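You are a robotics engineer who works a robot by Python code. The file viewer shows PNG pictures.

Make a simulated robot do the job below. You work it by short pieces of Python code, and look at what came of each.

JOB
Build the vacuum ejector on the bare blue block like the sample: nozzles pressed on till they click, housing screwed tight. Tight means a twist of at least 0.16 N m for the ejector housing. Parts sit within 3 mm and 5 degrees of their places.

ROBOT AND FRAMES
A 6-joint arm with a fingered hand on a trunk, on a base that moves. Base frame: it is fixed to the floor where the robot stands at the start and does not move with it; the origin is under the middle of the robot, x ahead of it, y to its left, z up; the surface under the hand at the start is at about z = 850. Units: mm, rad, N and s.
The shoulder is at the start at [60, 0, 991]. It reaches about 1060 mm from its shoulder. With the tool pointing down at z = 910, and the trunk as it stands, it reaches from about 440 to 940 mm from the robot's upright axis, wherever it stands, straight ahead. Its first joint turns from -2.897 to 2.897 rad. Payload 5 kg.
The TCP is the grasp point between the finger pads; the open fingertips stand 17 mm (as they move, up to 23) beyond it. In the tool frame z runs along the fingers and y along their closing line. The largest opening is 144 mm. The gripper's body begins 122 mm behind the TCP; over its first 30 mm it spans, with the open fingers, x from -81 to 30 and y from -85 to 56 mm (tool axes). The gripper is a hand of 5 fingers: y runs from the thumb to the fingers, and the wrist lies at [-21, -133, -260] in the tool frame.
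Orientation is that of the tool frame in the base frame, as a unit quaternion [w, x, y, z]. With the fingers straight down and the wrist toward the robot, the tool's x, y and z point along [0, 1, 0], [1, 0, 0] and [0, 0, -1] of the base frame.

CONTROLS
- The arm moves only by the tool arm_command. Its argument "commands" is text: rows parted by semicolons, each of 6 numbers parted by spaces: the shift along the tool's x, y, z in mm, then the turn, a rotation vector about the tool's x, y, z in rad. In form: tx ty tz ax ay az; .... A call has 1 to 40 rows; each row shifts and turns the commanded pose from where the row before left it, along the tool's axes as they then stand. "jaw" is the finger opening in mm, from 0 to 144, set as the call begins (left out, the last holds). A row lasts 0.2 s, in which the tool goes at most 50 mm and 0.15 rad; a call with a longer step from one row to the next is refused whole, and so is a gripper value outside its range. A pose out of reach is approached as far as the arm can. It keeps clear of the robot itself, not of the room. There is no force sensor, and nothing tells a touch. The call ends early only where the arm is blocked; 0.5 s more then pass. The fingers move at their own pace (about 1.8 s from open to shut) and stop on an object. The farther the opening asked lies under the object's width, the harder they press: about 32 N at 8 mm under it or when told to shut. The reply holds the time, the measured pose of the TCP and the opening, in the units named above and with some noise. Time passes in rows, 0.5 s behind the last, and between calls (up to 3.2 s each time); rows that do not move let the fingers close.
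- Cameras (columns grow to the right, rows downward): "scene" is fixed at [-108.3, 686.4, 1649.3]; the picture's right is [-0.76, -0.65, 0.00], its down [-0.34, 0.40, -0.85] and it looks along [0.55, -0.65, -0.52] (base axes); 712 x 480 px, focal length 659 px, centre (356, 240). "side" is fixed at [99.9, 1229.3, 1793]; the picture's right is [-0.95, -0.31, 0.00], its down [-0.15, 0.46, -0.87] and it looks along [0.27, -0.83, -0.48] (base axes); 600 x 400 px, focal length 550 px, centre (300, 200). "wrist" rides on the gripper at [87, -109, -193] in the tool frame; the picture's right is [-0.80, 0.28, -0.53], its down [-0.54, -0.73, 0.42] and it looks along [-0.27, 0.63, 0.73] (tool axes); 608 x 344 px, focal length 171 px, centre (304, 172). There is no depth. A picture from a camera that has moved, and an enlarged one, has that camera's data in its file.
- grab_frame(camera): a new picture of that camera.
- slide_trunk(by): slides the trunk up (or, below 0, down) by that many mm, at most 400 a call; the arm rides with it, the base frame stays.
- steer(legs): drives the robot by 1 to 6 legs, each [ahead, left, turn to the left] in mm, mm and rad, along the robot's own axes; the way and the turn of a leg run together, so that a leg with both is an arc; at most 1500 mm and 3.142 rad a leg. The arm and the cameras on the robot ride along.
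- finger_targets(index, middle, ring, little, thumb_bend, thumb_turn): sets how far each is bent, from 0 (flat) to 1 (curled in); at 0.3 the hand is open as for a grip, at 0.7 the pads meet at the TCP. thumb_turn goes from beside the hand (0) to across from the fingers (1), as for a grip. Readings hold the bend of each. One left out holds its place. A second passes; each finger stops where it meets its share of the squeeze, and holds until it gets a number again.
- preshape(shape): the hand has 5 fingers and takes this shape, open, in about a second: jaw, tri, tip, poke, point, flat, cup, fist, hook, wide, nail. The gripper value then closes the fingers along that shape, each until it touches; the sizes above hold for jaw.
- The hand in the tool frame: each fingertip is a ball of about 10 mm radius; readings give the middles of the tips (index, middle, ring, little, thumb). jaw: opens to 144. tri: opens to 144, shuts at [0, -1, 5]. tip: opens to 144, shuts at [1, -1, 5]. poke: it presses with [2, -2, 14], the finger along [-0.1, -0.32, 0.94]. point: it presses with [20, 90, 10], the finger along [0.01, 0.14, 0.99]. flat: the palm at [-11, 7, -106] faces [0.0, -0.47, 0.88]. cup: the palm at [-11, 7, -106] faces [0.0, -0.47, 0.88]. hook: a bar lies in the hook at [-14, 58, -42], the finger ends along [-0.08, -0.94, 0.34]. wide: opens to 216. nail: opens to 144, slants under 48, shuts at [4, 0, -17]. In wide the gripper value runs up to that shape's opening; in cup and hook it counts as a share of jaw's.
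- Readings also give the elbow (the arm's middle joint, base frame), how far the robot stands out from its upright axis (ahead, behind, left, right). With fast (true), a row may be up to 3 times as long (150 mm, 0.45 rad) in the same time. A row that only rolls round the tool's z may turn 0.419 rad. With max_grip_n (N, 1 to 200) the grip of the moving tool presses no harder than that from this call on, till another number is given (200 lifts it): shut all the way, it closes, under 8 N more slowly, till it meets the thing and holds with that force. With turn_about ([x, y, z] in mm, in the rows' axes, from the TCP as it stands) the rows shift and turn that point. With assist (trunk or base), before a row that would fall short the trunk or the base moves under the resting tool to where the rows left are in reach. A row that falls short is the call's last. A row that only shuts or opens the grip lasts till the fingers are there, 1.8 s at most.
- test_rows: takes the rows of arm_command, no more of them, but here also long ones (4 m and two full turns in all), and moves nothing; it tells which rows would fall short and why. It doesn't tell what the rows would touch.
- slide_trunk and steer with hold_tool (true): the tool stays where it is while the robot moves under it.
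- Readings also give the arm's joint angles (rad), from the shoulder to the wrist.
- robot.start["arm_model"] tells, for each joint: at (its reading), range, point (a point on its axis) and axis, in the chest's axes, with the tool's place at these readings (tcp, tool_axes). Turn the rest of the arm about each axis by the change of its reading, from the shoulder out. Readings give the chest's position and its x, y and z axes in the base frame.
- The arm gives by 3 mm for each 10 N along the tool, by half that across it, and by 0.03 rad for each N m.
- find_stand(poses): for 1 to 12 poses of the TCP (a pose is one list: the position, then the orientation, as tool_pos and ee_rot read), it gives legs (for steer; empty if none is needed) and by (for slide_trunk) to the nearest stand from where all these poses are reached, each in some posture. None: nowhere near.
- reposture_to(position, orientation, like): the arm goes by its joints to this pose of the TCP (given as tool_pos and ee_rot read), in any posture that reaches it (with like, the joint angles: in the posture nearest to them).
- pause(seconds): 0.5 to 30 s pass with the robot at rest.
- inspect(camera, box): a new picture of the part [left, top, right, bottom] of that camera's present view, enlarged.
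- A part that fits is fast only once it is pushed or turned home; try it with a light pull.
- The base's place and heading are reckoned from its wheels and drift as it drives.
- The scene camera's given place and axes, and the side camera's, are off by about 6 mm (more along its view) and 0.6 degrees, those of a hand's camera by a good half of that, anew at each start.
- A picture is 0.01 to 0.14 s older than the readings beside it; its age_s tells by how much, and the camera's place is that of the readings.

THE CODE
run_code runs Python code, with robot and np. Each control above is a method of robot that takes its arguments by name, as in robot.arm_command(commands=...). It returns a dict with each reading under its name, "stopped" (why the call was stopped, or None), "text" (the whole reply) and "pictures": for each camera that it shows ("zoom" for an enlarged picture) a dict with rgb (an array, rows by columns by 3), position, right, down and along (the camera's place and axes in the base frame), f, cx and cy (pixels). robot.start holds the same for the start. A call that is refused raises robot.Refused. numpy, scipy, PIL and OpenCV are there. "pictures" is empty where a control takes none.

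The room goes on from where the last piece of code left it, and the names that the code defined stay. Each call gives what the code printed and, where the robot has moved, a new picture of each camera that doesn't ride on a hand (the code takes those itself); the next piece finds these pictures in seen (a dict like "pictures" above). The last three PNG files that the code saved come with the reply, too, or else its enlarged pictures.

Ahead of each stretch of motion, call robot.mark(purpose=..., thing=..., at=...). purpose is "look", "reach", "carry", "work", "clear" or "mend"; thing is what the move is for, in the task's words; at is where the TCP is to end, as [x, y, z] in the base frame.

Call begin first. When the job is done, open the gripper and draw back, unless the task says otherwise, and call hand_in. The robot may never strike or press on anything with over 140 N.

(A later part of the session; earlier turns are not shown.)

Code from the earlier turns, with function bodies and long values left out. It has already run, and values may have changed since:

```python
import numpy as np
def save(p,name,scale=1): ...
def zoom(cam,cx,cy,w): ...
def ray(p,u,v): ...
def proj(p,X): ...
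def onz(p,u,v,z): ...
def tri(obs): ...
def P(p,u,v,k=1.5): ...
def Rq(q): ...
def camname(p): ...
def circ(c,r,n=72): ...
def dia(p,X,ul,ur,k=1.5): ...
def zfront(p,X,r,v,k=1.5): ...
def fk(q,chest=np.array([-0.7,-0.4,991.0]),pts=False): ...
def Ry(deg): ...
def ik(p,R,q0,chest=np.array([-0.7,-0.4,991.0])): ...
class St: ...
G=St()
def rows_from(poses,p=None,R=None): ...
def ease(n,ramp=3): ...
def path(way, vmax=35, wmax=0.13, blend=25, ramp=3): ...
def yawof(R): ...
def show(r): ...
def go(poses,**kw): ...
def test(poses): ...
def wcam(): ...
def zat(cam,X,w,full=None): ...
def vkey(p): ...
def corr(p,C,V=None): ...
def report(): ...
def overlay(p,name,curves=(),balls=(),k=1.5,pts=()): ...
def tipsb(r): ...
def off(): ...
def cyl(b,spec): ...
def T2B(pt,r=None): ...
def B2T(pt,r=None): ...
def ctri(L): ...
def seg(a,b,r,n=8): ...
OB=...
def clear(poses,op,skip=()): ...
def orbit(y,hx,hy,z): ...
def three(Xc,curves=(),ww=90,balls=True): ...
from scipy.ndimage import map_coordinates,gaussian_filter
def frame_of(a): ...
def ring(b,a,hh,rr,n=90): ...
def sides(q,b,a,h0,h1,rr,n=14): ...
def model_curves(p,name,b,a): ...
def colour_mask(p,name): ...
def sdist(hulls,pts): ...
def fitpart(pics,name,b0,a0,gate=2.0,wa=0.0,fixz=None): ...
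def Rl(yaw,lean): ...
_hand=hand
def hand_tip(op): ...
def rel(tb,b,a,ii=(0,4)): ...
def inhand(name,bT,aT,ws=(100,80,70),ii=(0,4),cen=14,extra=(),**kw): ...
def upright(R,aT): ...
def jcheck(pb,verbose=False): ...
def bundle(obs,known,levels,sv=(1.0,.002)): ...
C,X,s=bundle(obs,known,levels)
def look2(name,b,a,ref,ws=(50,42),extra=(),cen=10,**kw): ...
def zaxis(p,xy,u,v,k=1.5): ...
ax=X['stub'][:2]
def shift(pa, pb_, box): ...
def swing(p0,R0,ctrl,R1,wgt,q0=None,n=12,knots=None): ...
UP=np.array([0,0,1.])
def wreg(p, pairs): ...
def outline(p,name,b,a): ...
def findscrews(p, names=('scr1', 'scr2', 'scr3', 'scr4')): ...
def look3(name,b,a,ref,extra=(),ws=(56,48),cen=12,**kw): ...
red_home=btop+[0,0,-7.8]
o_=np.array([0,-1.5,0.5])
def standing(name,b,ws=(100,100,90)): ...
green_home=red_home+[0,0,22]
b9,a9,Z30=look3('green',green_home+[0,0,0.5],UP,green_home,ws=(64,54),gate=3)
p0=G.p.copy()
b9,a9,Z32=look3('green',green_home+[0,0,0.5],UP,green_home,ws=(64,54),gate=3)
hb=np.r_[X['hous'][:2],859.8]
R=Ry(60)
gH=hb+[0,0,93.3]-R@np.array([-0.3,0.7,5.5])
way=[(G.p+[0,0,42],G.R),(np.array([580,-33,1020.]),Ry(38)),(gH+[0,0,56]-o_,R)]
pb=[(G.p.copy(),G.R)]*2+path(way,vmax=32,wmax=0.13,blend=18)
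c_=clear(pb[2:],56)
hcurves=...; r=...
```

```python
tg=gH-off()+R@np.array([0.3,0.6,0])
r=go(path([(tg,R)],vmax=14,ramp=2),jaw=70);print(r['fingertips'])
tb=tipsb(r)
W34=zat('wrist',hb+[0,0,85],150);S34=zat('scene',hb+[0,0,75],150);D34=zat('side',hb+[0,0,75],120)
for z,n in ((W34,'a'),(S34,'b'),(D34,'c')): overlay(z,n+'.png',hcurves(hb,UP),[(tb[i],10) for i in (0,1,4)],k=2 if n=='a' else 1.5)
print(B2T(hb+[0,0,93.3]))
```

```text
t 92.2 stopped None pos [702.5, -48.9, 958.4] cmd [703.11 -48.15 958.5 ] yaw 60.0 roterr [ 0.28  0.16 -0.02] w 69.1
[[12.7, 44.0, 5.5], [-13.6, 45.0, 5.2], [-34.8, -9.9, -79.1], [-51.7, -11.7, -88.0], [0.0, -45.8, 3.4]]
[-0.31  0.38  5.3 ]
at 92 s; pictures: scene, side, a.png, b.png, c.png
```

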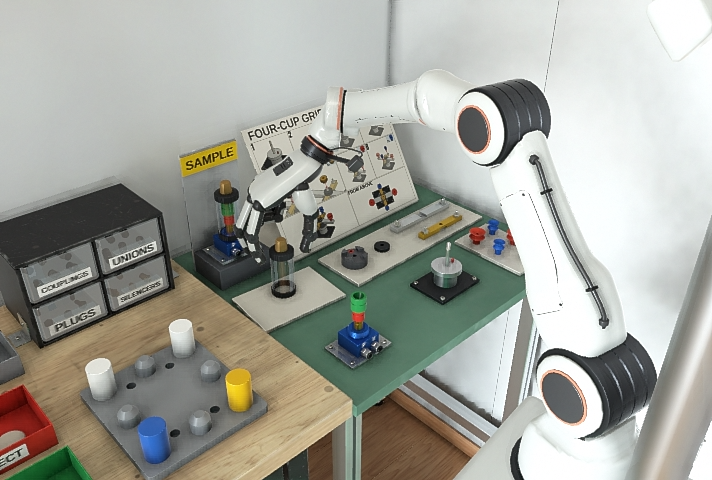

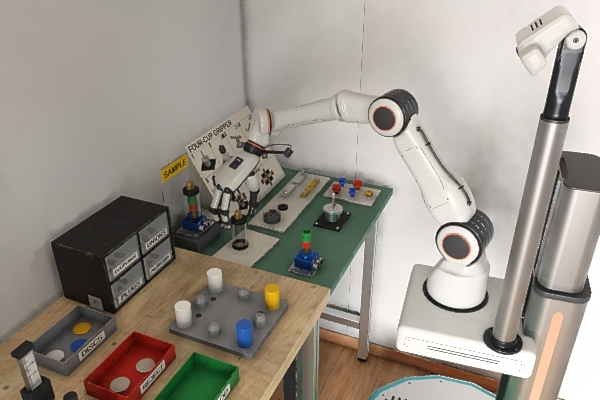

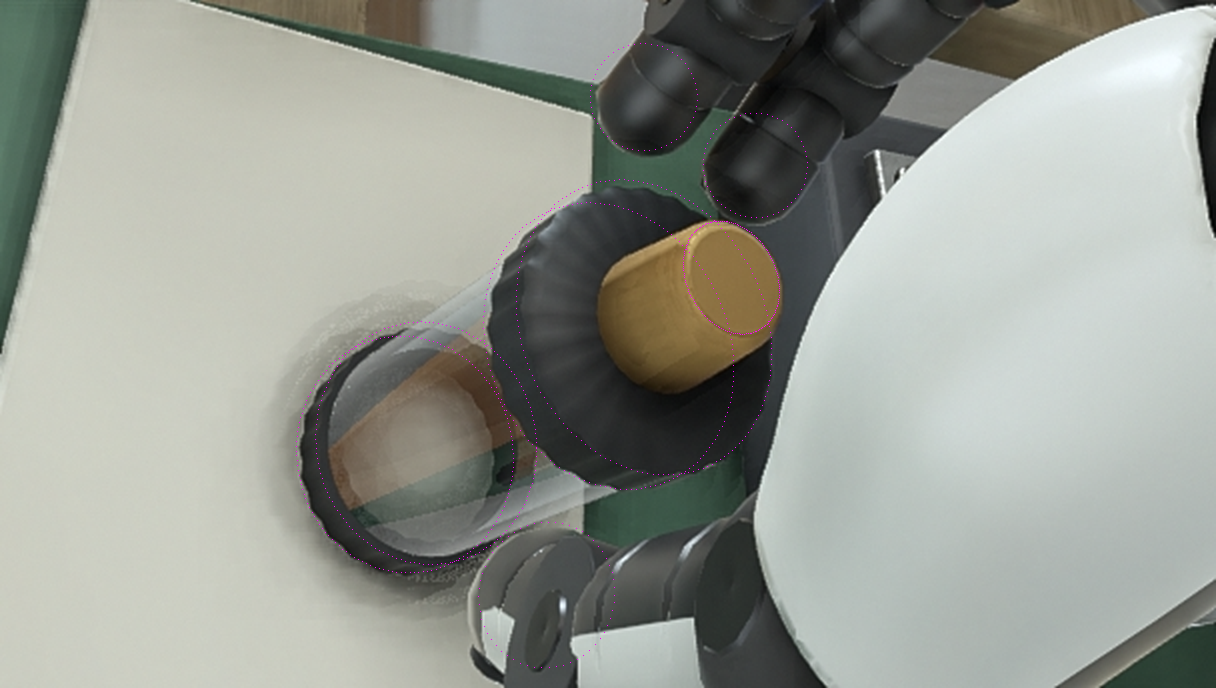

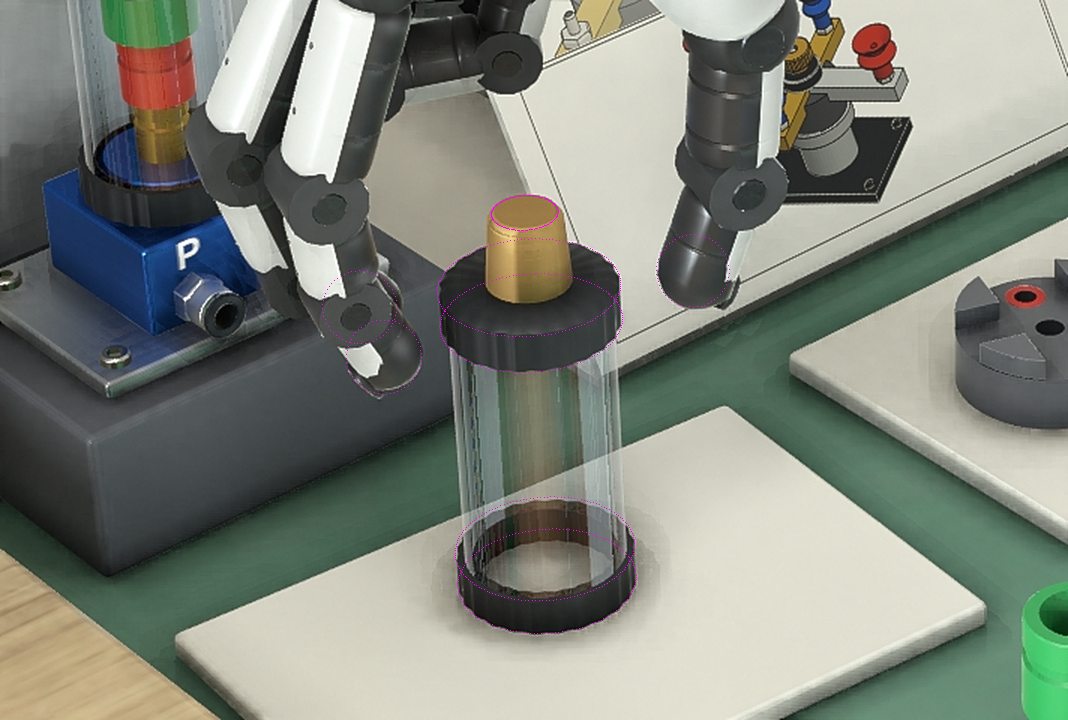

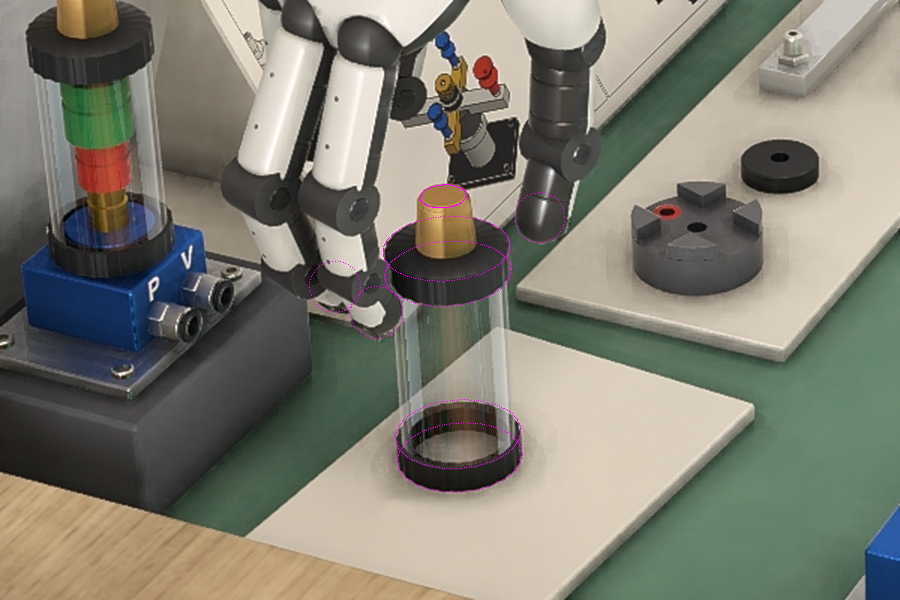

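```python
r=go([(G.p+[0,0,-0.9],G.R)]*6,jaw=0,max_grip_n=11);print(r['fingertips'])
tb=tipsb(r)
W35=zat('wrist',hb+[0,0,85],150);S35=zat('scene',hb+[0,0,75],150);D35=zat('side',hb+[0,0,75],120)
for z,n in ((W35,'a'),(S35,'b'),(D35,'c')): overlay(z,n+'.png',hcurves(hb,UP),k=2 if n=='a' else 1.5)
print(B2T(hb+[0,0,93.3]))
```

```text
t 94.7 stopped None pos [702.1, -48.9, 958.1] cmd [703.11 -48.15 957.6 ] yaw 60.0 roterr [ 0.28  0.16 -0.02] w 40.8
[[12.5, 27.1, 6.0], [-12.0, 29.4, 5.9], [-36.2, -8.0, -90.7], [-52.3, -8.4, -98.8], [-0.2, -34.6, 4.3]]
[-0.66  0.58  5.  ]
at 95 s; pictures: scene, side, a.png, b.png, c.png
```

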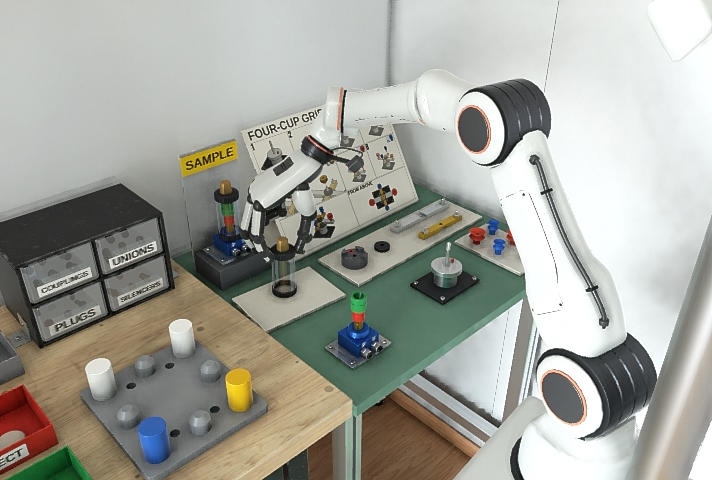

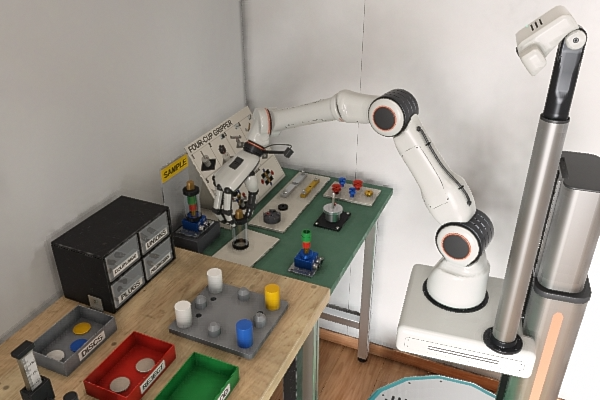

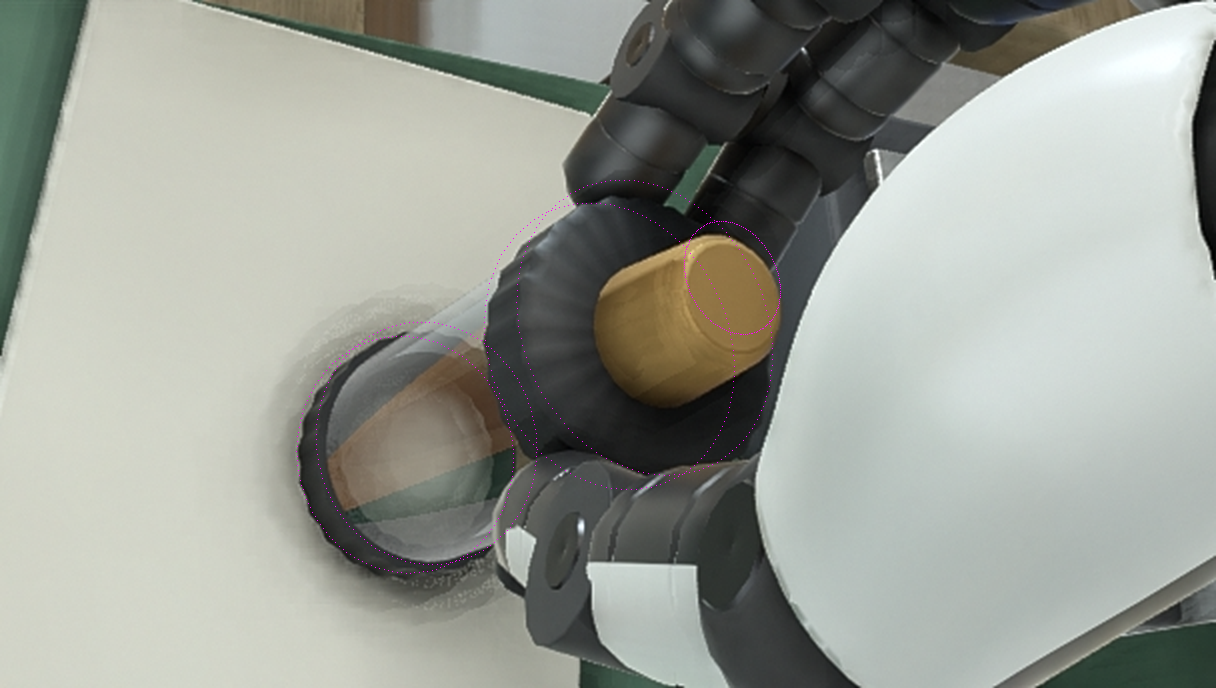

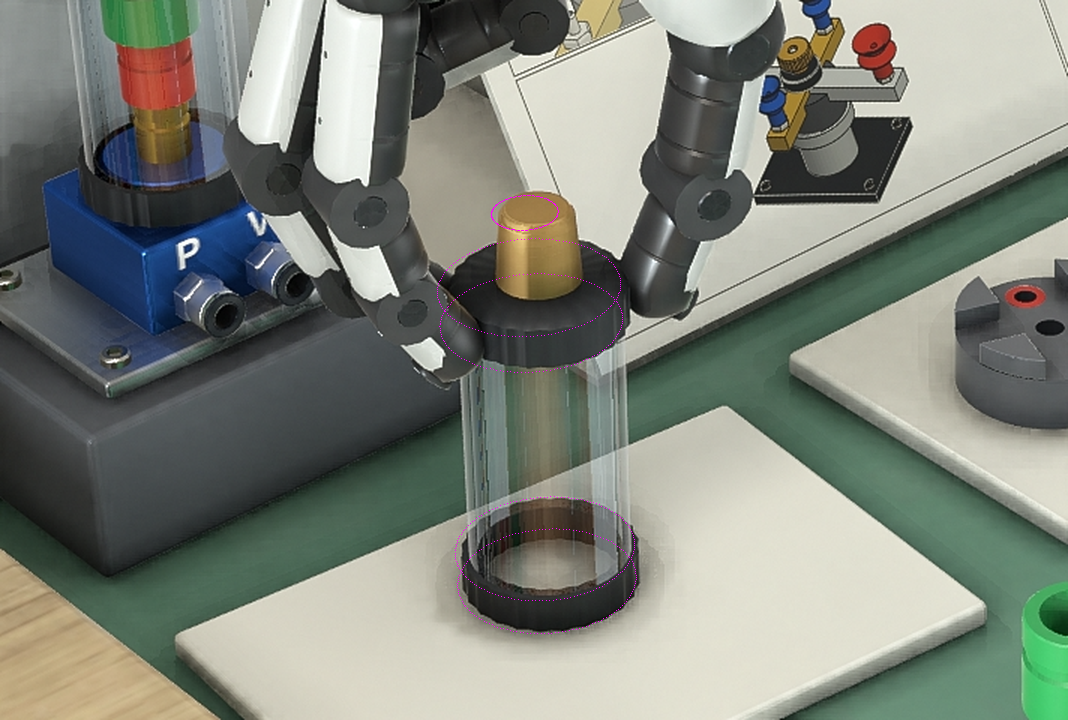

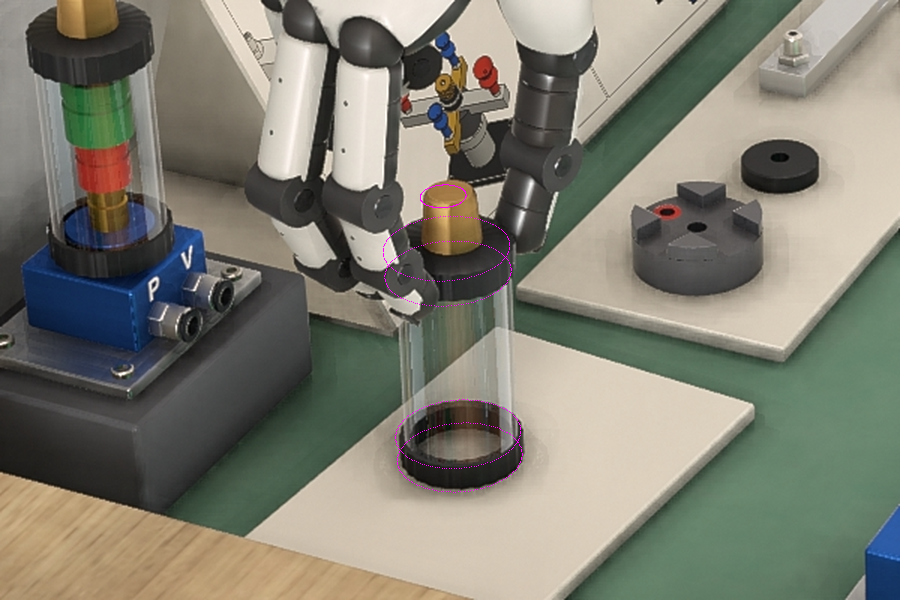

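```python
RP=Ry(102);hT=np.array([-0.3,-1.0,98.3])
hov=np.r_[X['stub'][:2],976.5]-RP@hT+[0,1.5,-0.5]
way=[(G.p+[0,0,35],G.R),(np.array([625,-38,1066.]),Ry(76)),(np.array([545,-28,1090.]),Ry(92)),(hov+[0,0,10],RP),(hov,RP)]
pb=path(way,vmax=28,wmax=0.11,blend=18);print(len(pb),jcheck(pb),{k_:v for k_,v in clear(pb,42,skip=['housing']).items() if v<60})
print([np.round(p+R_@hT-np.r_[X['stub'][:2],968]).tolist() for p,R_ in pb[-9:]]);test(pb)
robot.mark(purpose='carry',thing='ejector housing',at=hov.tolist())
r=go(pb);print(r['fingertips'],r['joint angles'])
hb1=T2B(hT)
def hpics(b,a,ws=(190,170,140)):
    Z=[zat('wrist',b+a*50,ws[0]),zat('scene',b+a*45,ws[1]),zat('side',b+a*45,ws[2])]
    for z,n in zip(Z,'abc'): overlay(z,n+'.png',hcurves(b,a),k=2 if n=='a' else 1.5)
    return Z
Z36=hpics(hb1,UP)
```

```text
14 (array([0.01, 0.05, 0.  , 0.07, 0.05, 0.09, 0.11]), np.float64(0.0), array([ 0.3 ,  0.14,  0.  ,  1.68, -0.13,  2.04, -2.81])) {'sample': 40.4}
[[155.0, -17.0, -14.0], [134.0, -14.0, 1.0], [109.0, -11.0, 9.0], [84.0, -8.0, 17.0], [59.0, -4.0, 22.0], [32.0, -2.0, 21.0], [11.0, 0.0, 18.0], [0.0, 1.0, 13.0], [0.0, 2.0, 8.0]]
every row is in reach
fingertips at the last pose, as now bent (base frame): [[465.0, 1.0, 1069.0], [489.0, 7.0, 1070.0], [520.0, -24.0, 1166.0], [536.0, -21.0, 1174.0], [490.0, -57.0, 1071.0]]
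t 97.9 stopped None pos [482.7, -23.4, 1075.3] cmd [ 483.55  -21.92 1074.3 ] yaw 102.2 roterr [ 0.13 -0.1   0.17] w 41.0
[[12.5, 27.1, 6.0], [-12.0, 29.4, 5.9], [-35.3, -6.7, -92.8], [-53.5, -7.6, -99.9], [0.9, -34.2, 3.3]] [0.309, 0.133, 0.0, 1.682, -0.134, 2.051, -2.824]
at 98 s; pictures: scene, side, a.png, b.png, c.png
```

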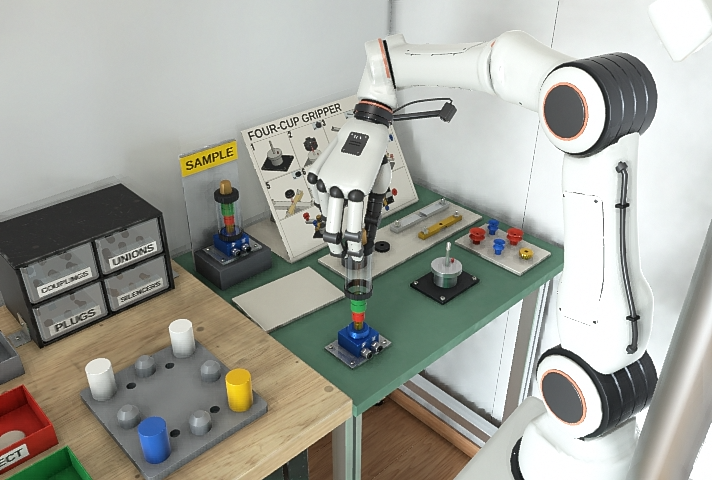

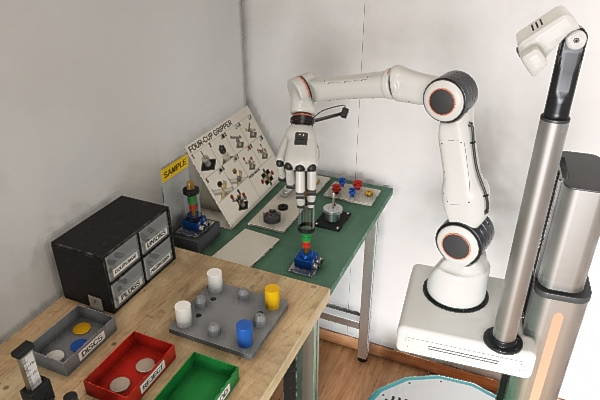

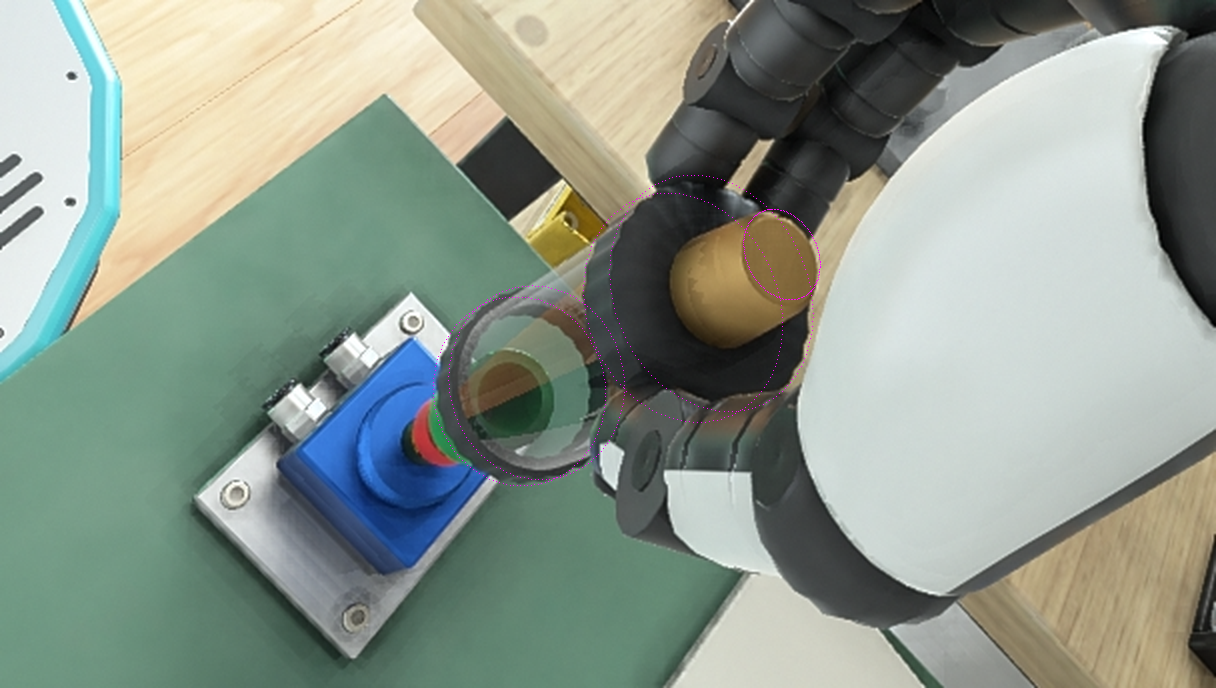

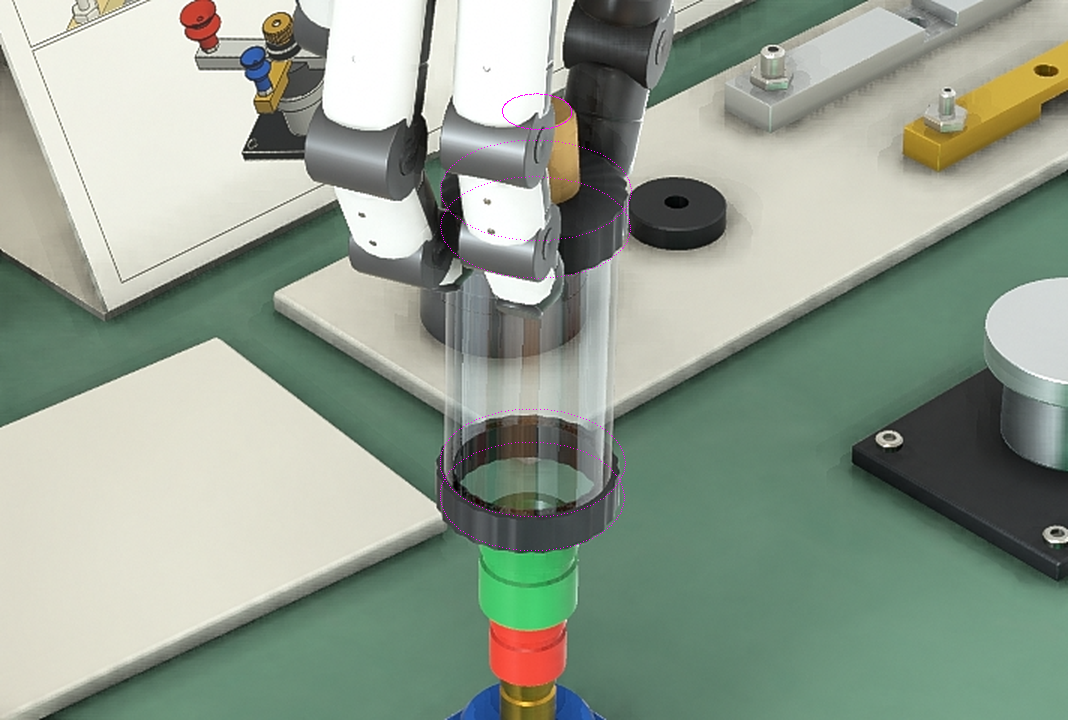

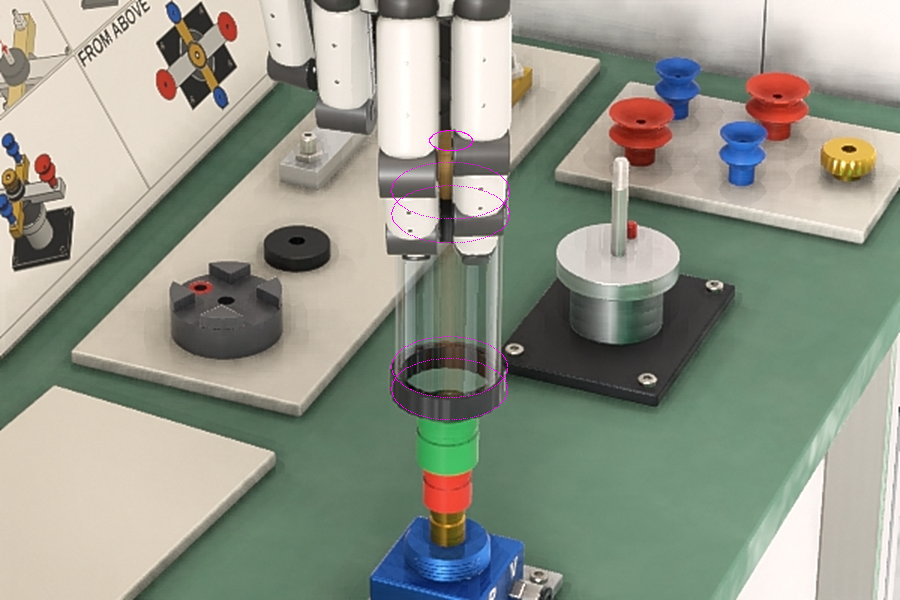

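```python
robot.mark(purpose='carry',thing='ejector housing',at=(G.p+[0,0,-70]).tolist())
r=robot.slide_trunk(by=-70);G.p=G.p+[0,0,-70];show(r);print(r['fingertips'],r['chest position'])
hb1=T2B(hT)
Z37=[zat('wrist',hb1+[0,0,20],190),zat('scene',hb1,70),zat('side',hb1,60)]
for z,n in zip(Z37,'abc'): overlay(z,n+'.png',hcurves(hb1,UP),k=2 if n=='a' else 1.5,pts=[X[k_] for k_ in ('scr1','scr2','scr3','scr4')])
```

```text
t 99.3 stopped None pos [482.9, -23.0, 1005.6] cmd [ 483.55  -21.92 1004.3 ] yaw 102.2 roterr [0.11 0.01 0.17] w 41.3
[[12.5, 27.1, 6.0], [-12.9, 29.2, 5.0], [-35.3, -6.7, -92.8], [-53.5, -7.6, -99.9], [0.9, -34.2, 3.3]] [0.6, -0.1, 981.1]
at 99 s; pictures: scene, side, a.png, b.png, c.png
```

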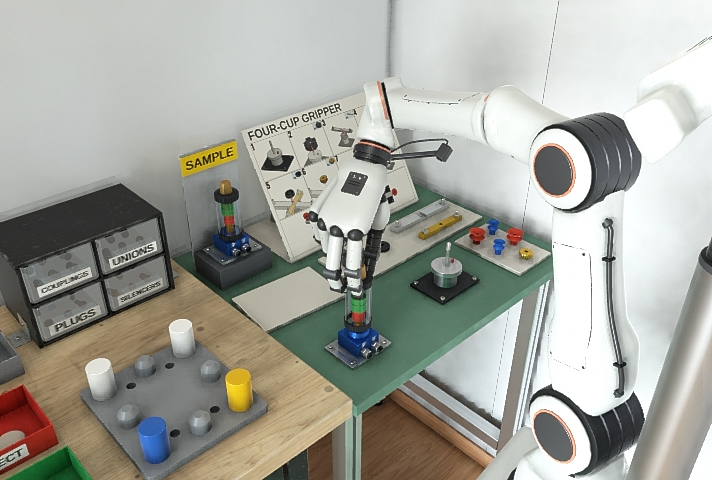

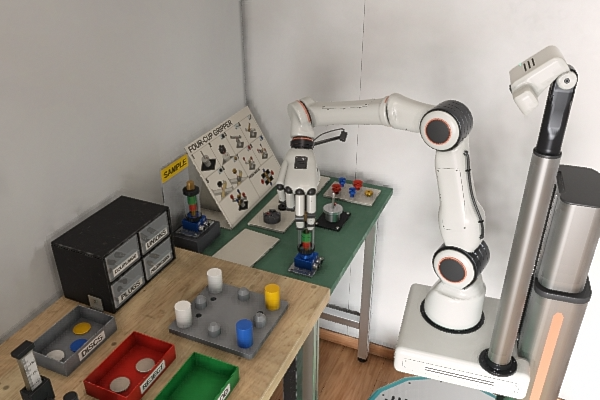

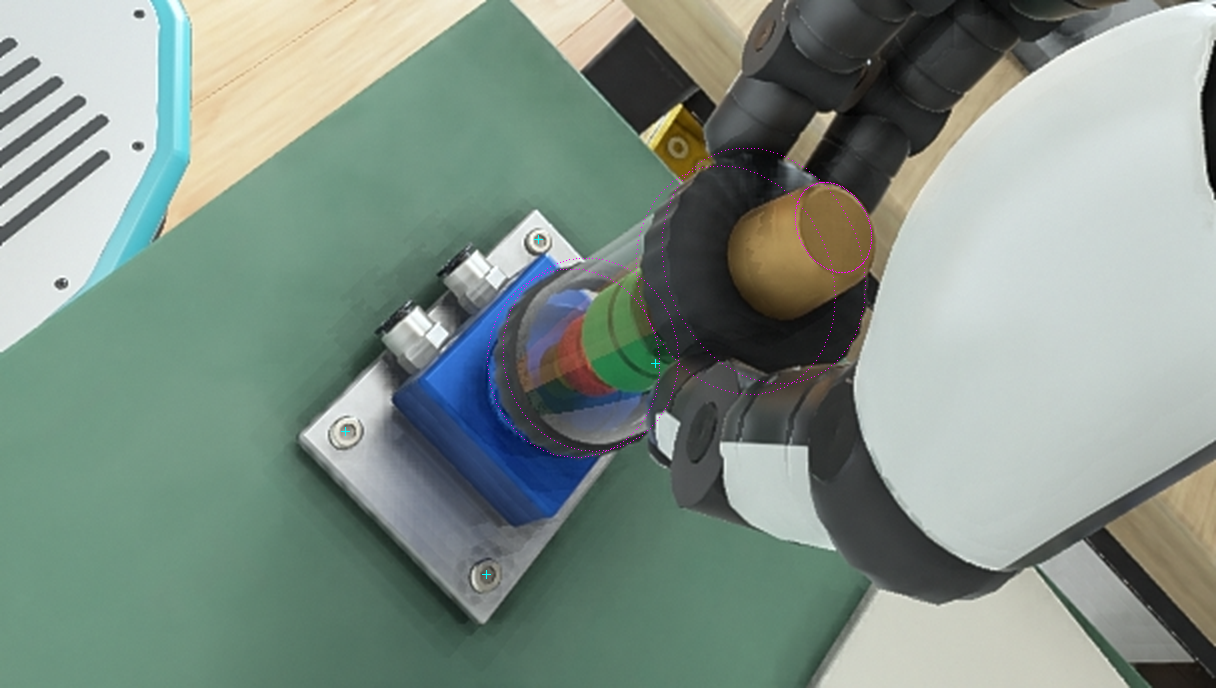

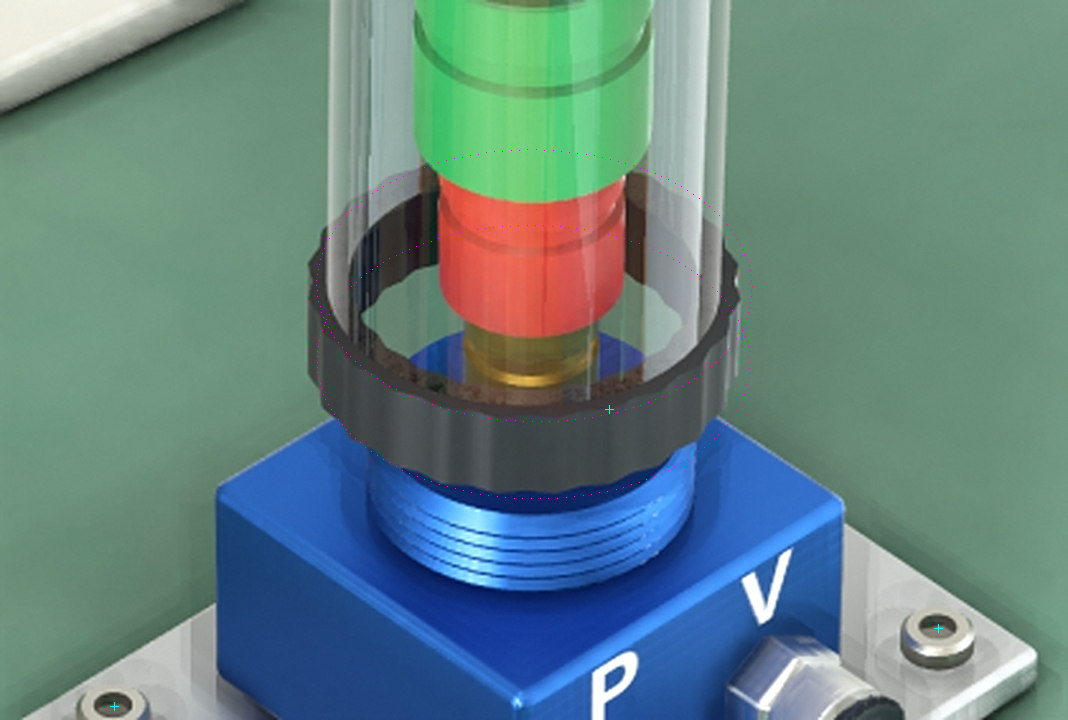

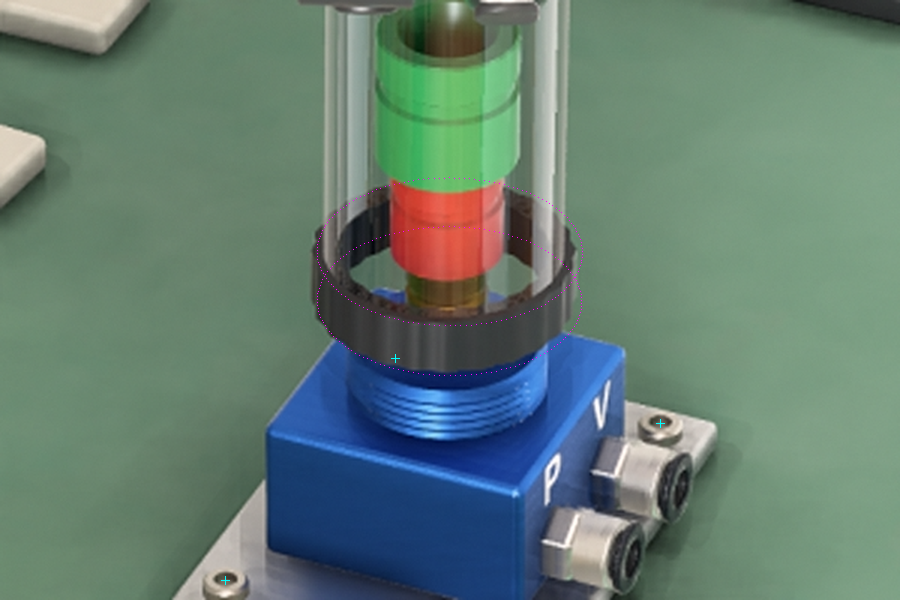

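```python
p0=G.p+[-0.45,-0.55,0]
robot.mark(purpose='carry',thing='ejector housing',at=(p0+[0,0,-14]).tolist())
r=go([(p0+[0,0,-dz],G.R) for dz in (2,5,8,10,11.5,13,14)]);print(r['fingertips'])
def ringz(show_=True,zg=893):
    Z=[zat('scene',np.r_[ax,zg],70),zat('side',np.r_[ax,zg],60)];out=[]
    for z in Z:
        q=corr(z,C);I=np.asarray(z['rgb']).astype(float);blue=gaussian_filter((I[...,2]-I[...,0])/(I.sum(2)+30),0.7)
        v=q['position'][:2]-ax;a0=np.arctan2(v[1],v[0]);zs=np.arange(883,902,0.05);zz=[]
        for da in np.radians(np.linspace(-35,35,29)):
            pts=np.c_[np.full(len(zs),ax[0]+24.6*np.cos(a0+da)),np.full(len(zs),ax[1]+24.6*np.sin(a0+da)),zs];uv=proj(q,pts)-.5
            g=map_coordinates(blue,[uv[:,1],uv[:,0]],order=1);i=np.where(g>0.5*np.percentile(g,90)+0.01)[0]
            # highest blue sample under the dark ring
            j=i[0]
            while j+1<len(g) and g[j+1]>0.5*np.percentile(g,90)+0.01: j+=1
            zz.append(zs[j])
        out.append(round(float(np.median(zz)),2))
    if show_:
        b=np.r_[ax,np.mean(out)]
        for z,n in zip(Z,'bc'): overlay(z,n+'.png',[ring(b,UP,hh,24.7,160) for hh in (0,11.3)])
    print('ring foot z',out,'(block top about 886.8)');return out,Z
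zr,Z38=ringz()
W38=zat('wrist',np.r_[ax,925],190);overlay(W38,'a.png',hcurves(np.r_[ax,np.mean(zr)],UP),k=2,pts=[X[k_] for k_ in ('scr2','scr3','scr4')])
```

```text
t 100.9 stopped None pos [482.6, -23.2, 992.4] cmd [483.1  -22.47 990.3 ] yaw 102.2 roterr [0.11 0.01 0.17] w 42.2
[[12.5, 27.1, 6.0], [-12.9, 29.2, 5.0], [-35.3, -6.7, -92.8], [-53.5, -7.6, -99.9], [0.8, -33.7, 3.7]]
ring foot z [892.85, 893.05] (block top about 886.8)
at 101 s; pictures: scene, side, b.png, c.png, a.png
```

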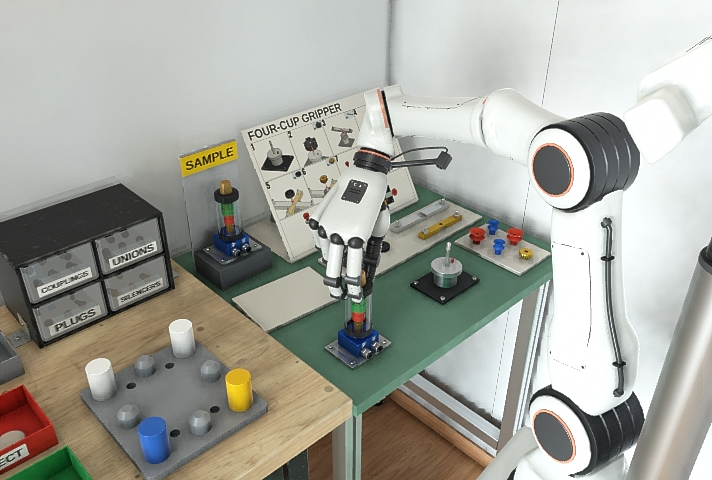

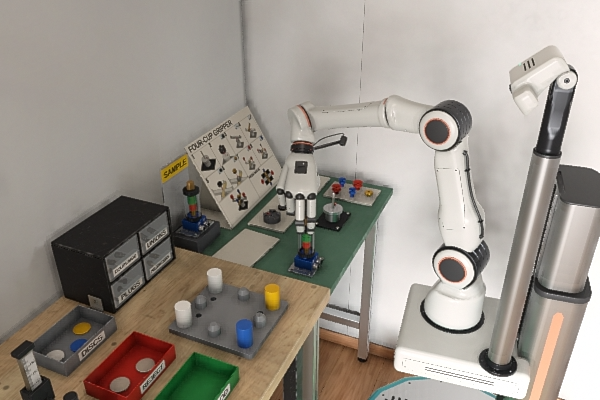

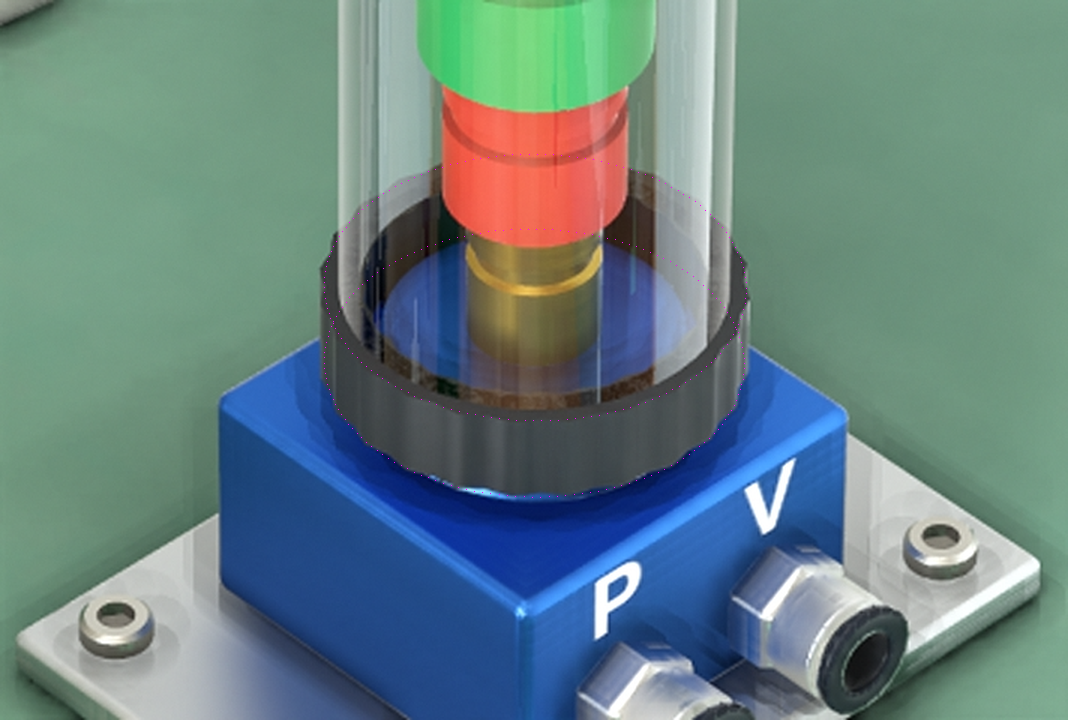

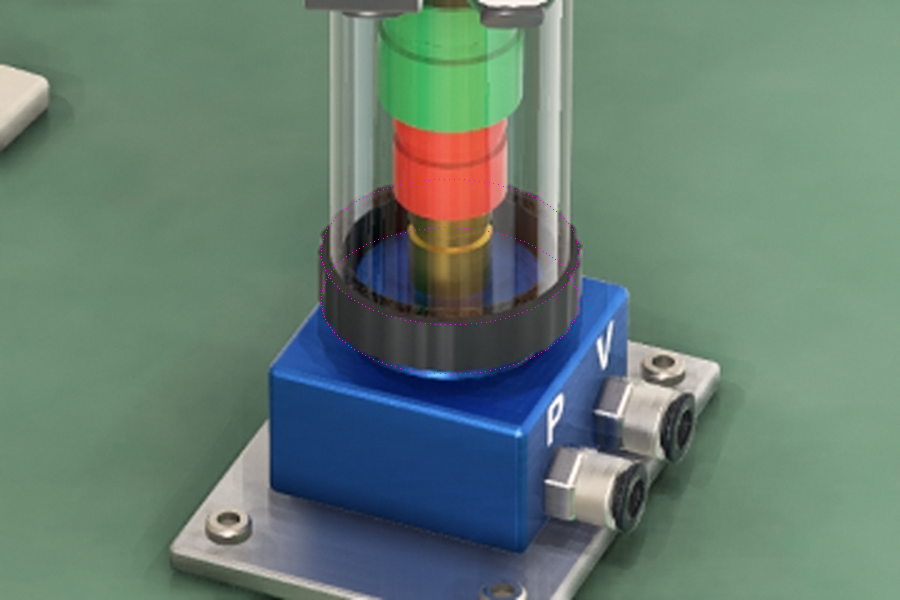

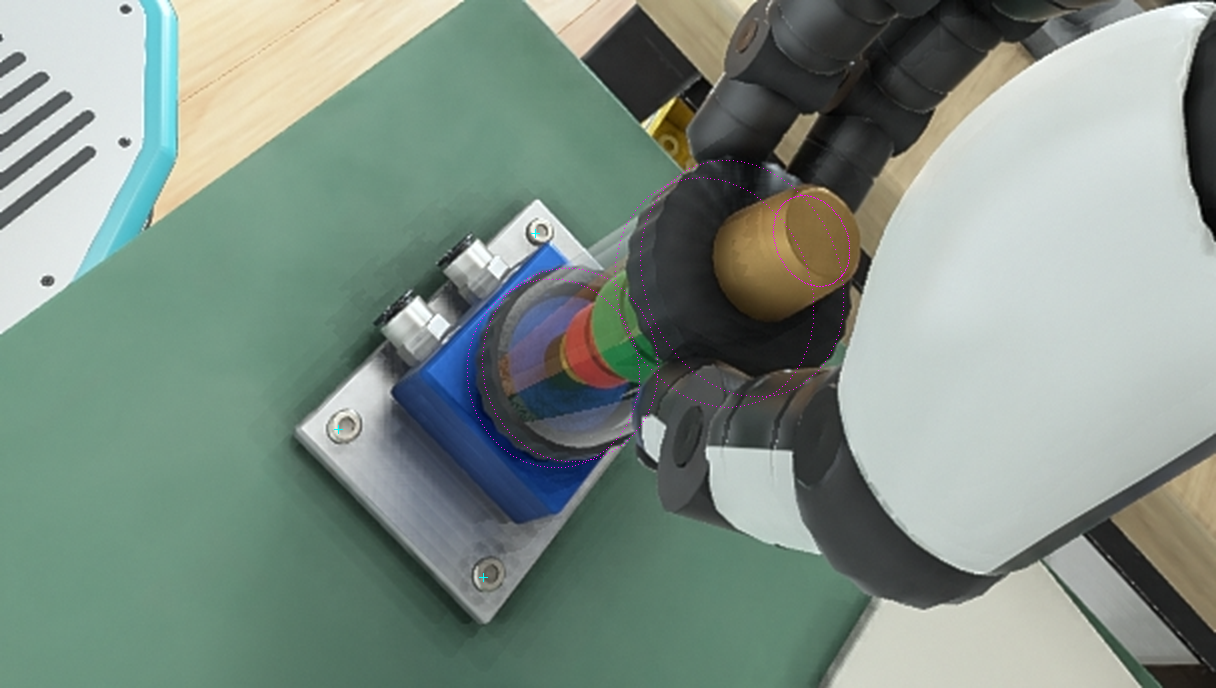

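```python
p0=G.p.copy()
r=go([(p0+[0,0,-dz],G.R) for dz in (1.2,2.4,3.4)]);print(r['fingertips'])
zr,Z39=ringz()
```

```text
t 101.7 stopped None pos [483.0, -23.5, 990.2] cmd [483.1  -22.47 986.9 ] yaw 102.1 roterr [ 0.24 -0.09  0.06] w 42.9
[[12.5, 27.1, 6.0], [-12.9, 29.2, 5.0], [-35.3, -6.7, -92.8], [-53.5, -7.6, -99.9], [-0.2, -33.5, 3.0]]
ring foot z [892.85, 892.9] (block top about 886.8)
at 102 s; pictures: scene, side, b.png, c.png
```

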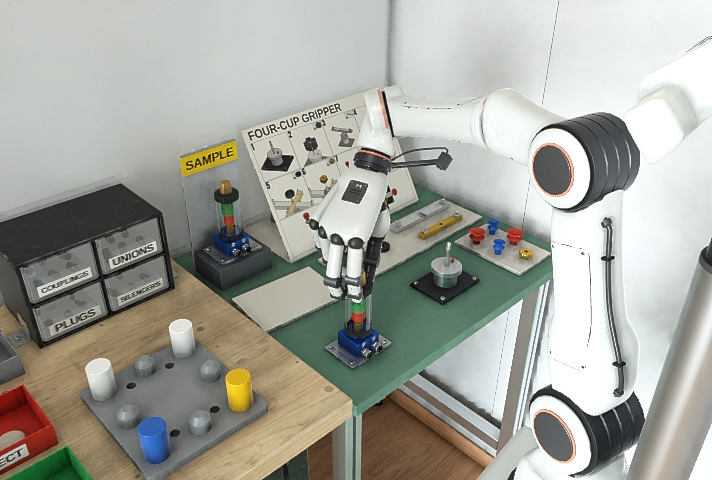

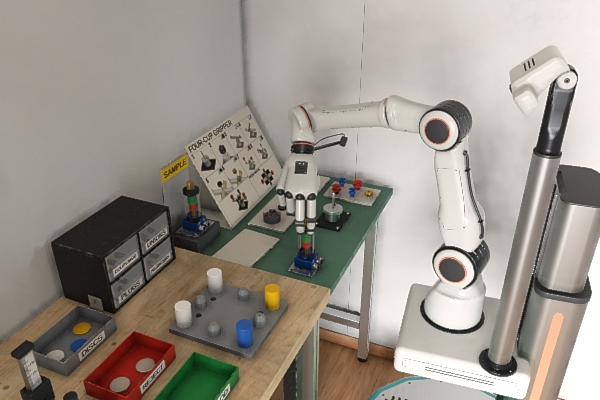

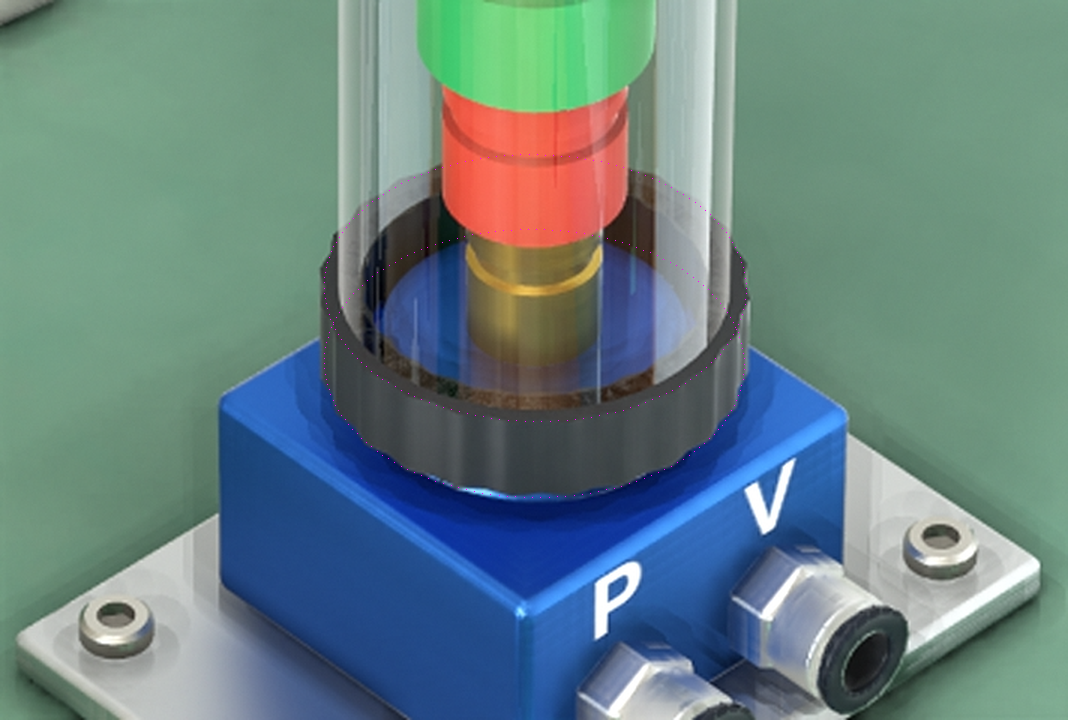

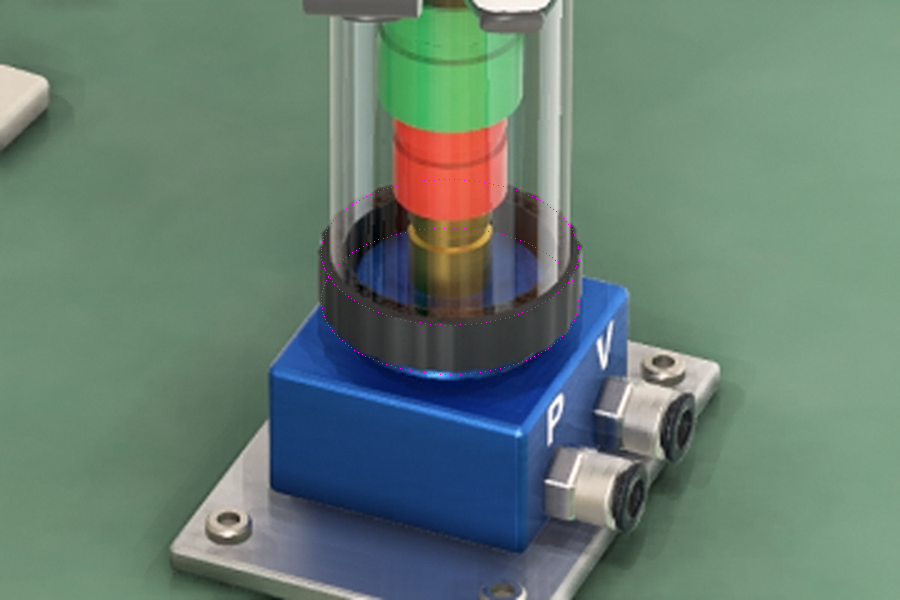

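```python
cT=np.array([-0.3,-1.6,0])
def turnpose(y,z):
    R=Ry(y);c=np.array([np.interp(y,[-170,-100,22,102],[484.0,484.1,484.4,483.75]),np.interp(y,[-170,-100,22,102],[-23.0,-22.9,-22.4,-24.0]),z])
    return c-R@cT,R
_chz=np.array([-0.7,-0.4,981.0]);_q=np.array(G.last['joint angles']);_ys=np.arange(108,-181,-3.);_rate=[]
_q,_=ik(np.r_[ax,988],Ry(_ys[0]),_q,_chz)
for y in _ys:
    q2,e=ik(np.r_[ax,988],Ry(y-3),_q,_chz);_rate.append(np.abs(q2-_q).max()/np.radians(3));_q=q2
_rate=np.array(_rate);print(_q,e)
def stroke(y0,y1,z0,z1,wmax=0.148,jmax=0.24):
    ys=np.linspace(y0,y1,200);cost=np.maximum(np.radians(1)/wmax,np.radians(1)*np.interp(-ys,-_ys,_rate)/jmax)*abs(y1-y0)/199
    T=np.r_[0,np.cumsum(cost[1:])];n=int(np.ceil(T[-1]))
    while np.max(np.diff(np.r_[0,ease(n,2)]))*T[-1]>1: n+=1
    out=[]
    for s_ in ease(n,2):
        y=np.interp(s_*T[-1],T,ys);out.append(turnpose(y,z0+(z1-z0)*(y-y0)/(y1-y0)))
    return out
print(G.p,turnpose(102,986.9)[0])
pb=stroke(102,12,987.6,987.8);print(len(pb))
robot.mark(purpose='work',thing='ejector housing',at=pb[-1][0].tolist())
r=go(pb);print(r['fingertips'])
zr,Z40=ringz()
W40=zat('wrist',np.r_[ax,925],190);overlay(W40,'a.png',hcurves(np.r_[ax,np.mean(zr)],UP),k=2,pts=[X[k_] for k_ in ('scr1','scr2','scr3','scr4')])
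```

```text
[ 0.02  0.33  0.    1.47 -1.07  2.63  2.09] 3.082304720407859e-13
[483.1  -22.47 986.9 ] [483.12 -22.5  986.9 ]
13
t 104.7 stopped None pos [485.3, -23.9, 990.9] cmd [485.88 -21.82 987.8 ] yaw 12.0 roterr [-0.09  0.07  0.02] w 42.3
[[12.4, 27.5, 3.8], [-12.5, 27.7, 5.0], [-35.3, -6.7, -92.8], [-53.5, -7.6, -99.9], [1.2, -33.7, 3.9]]
ring foot z [892.4, 892.4] (block top about 886.8)
at 105 s; pictures: scene, side, b.png, c.png, a.png
```

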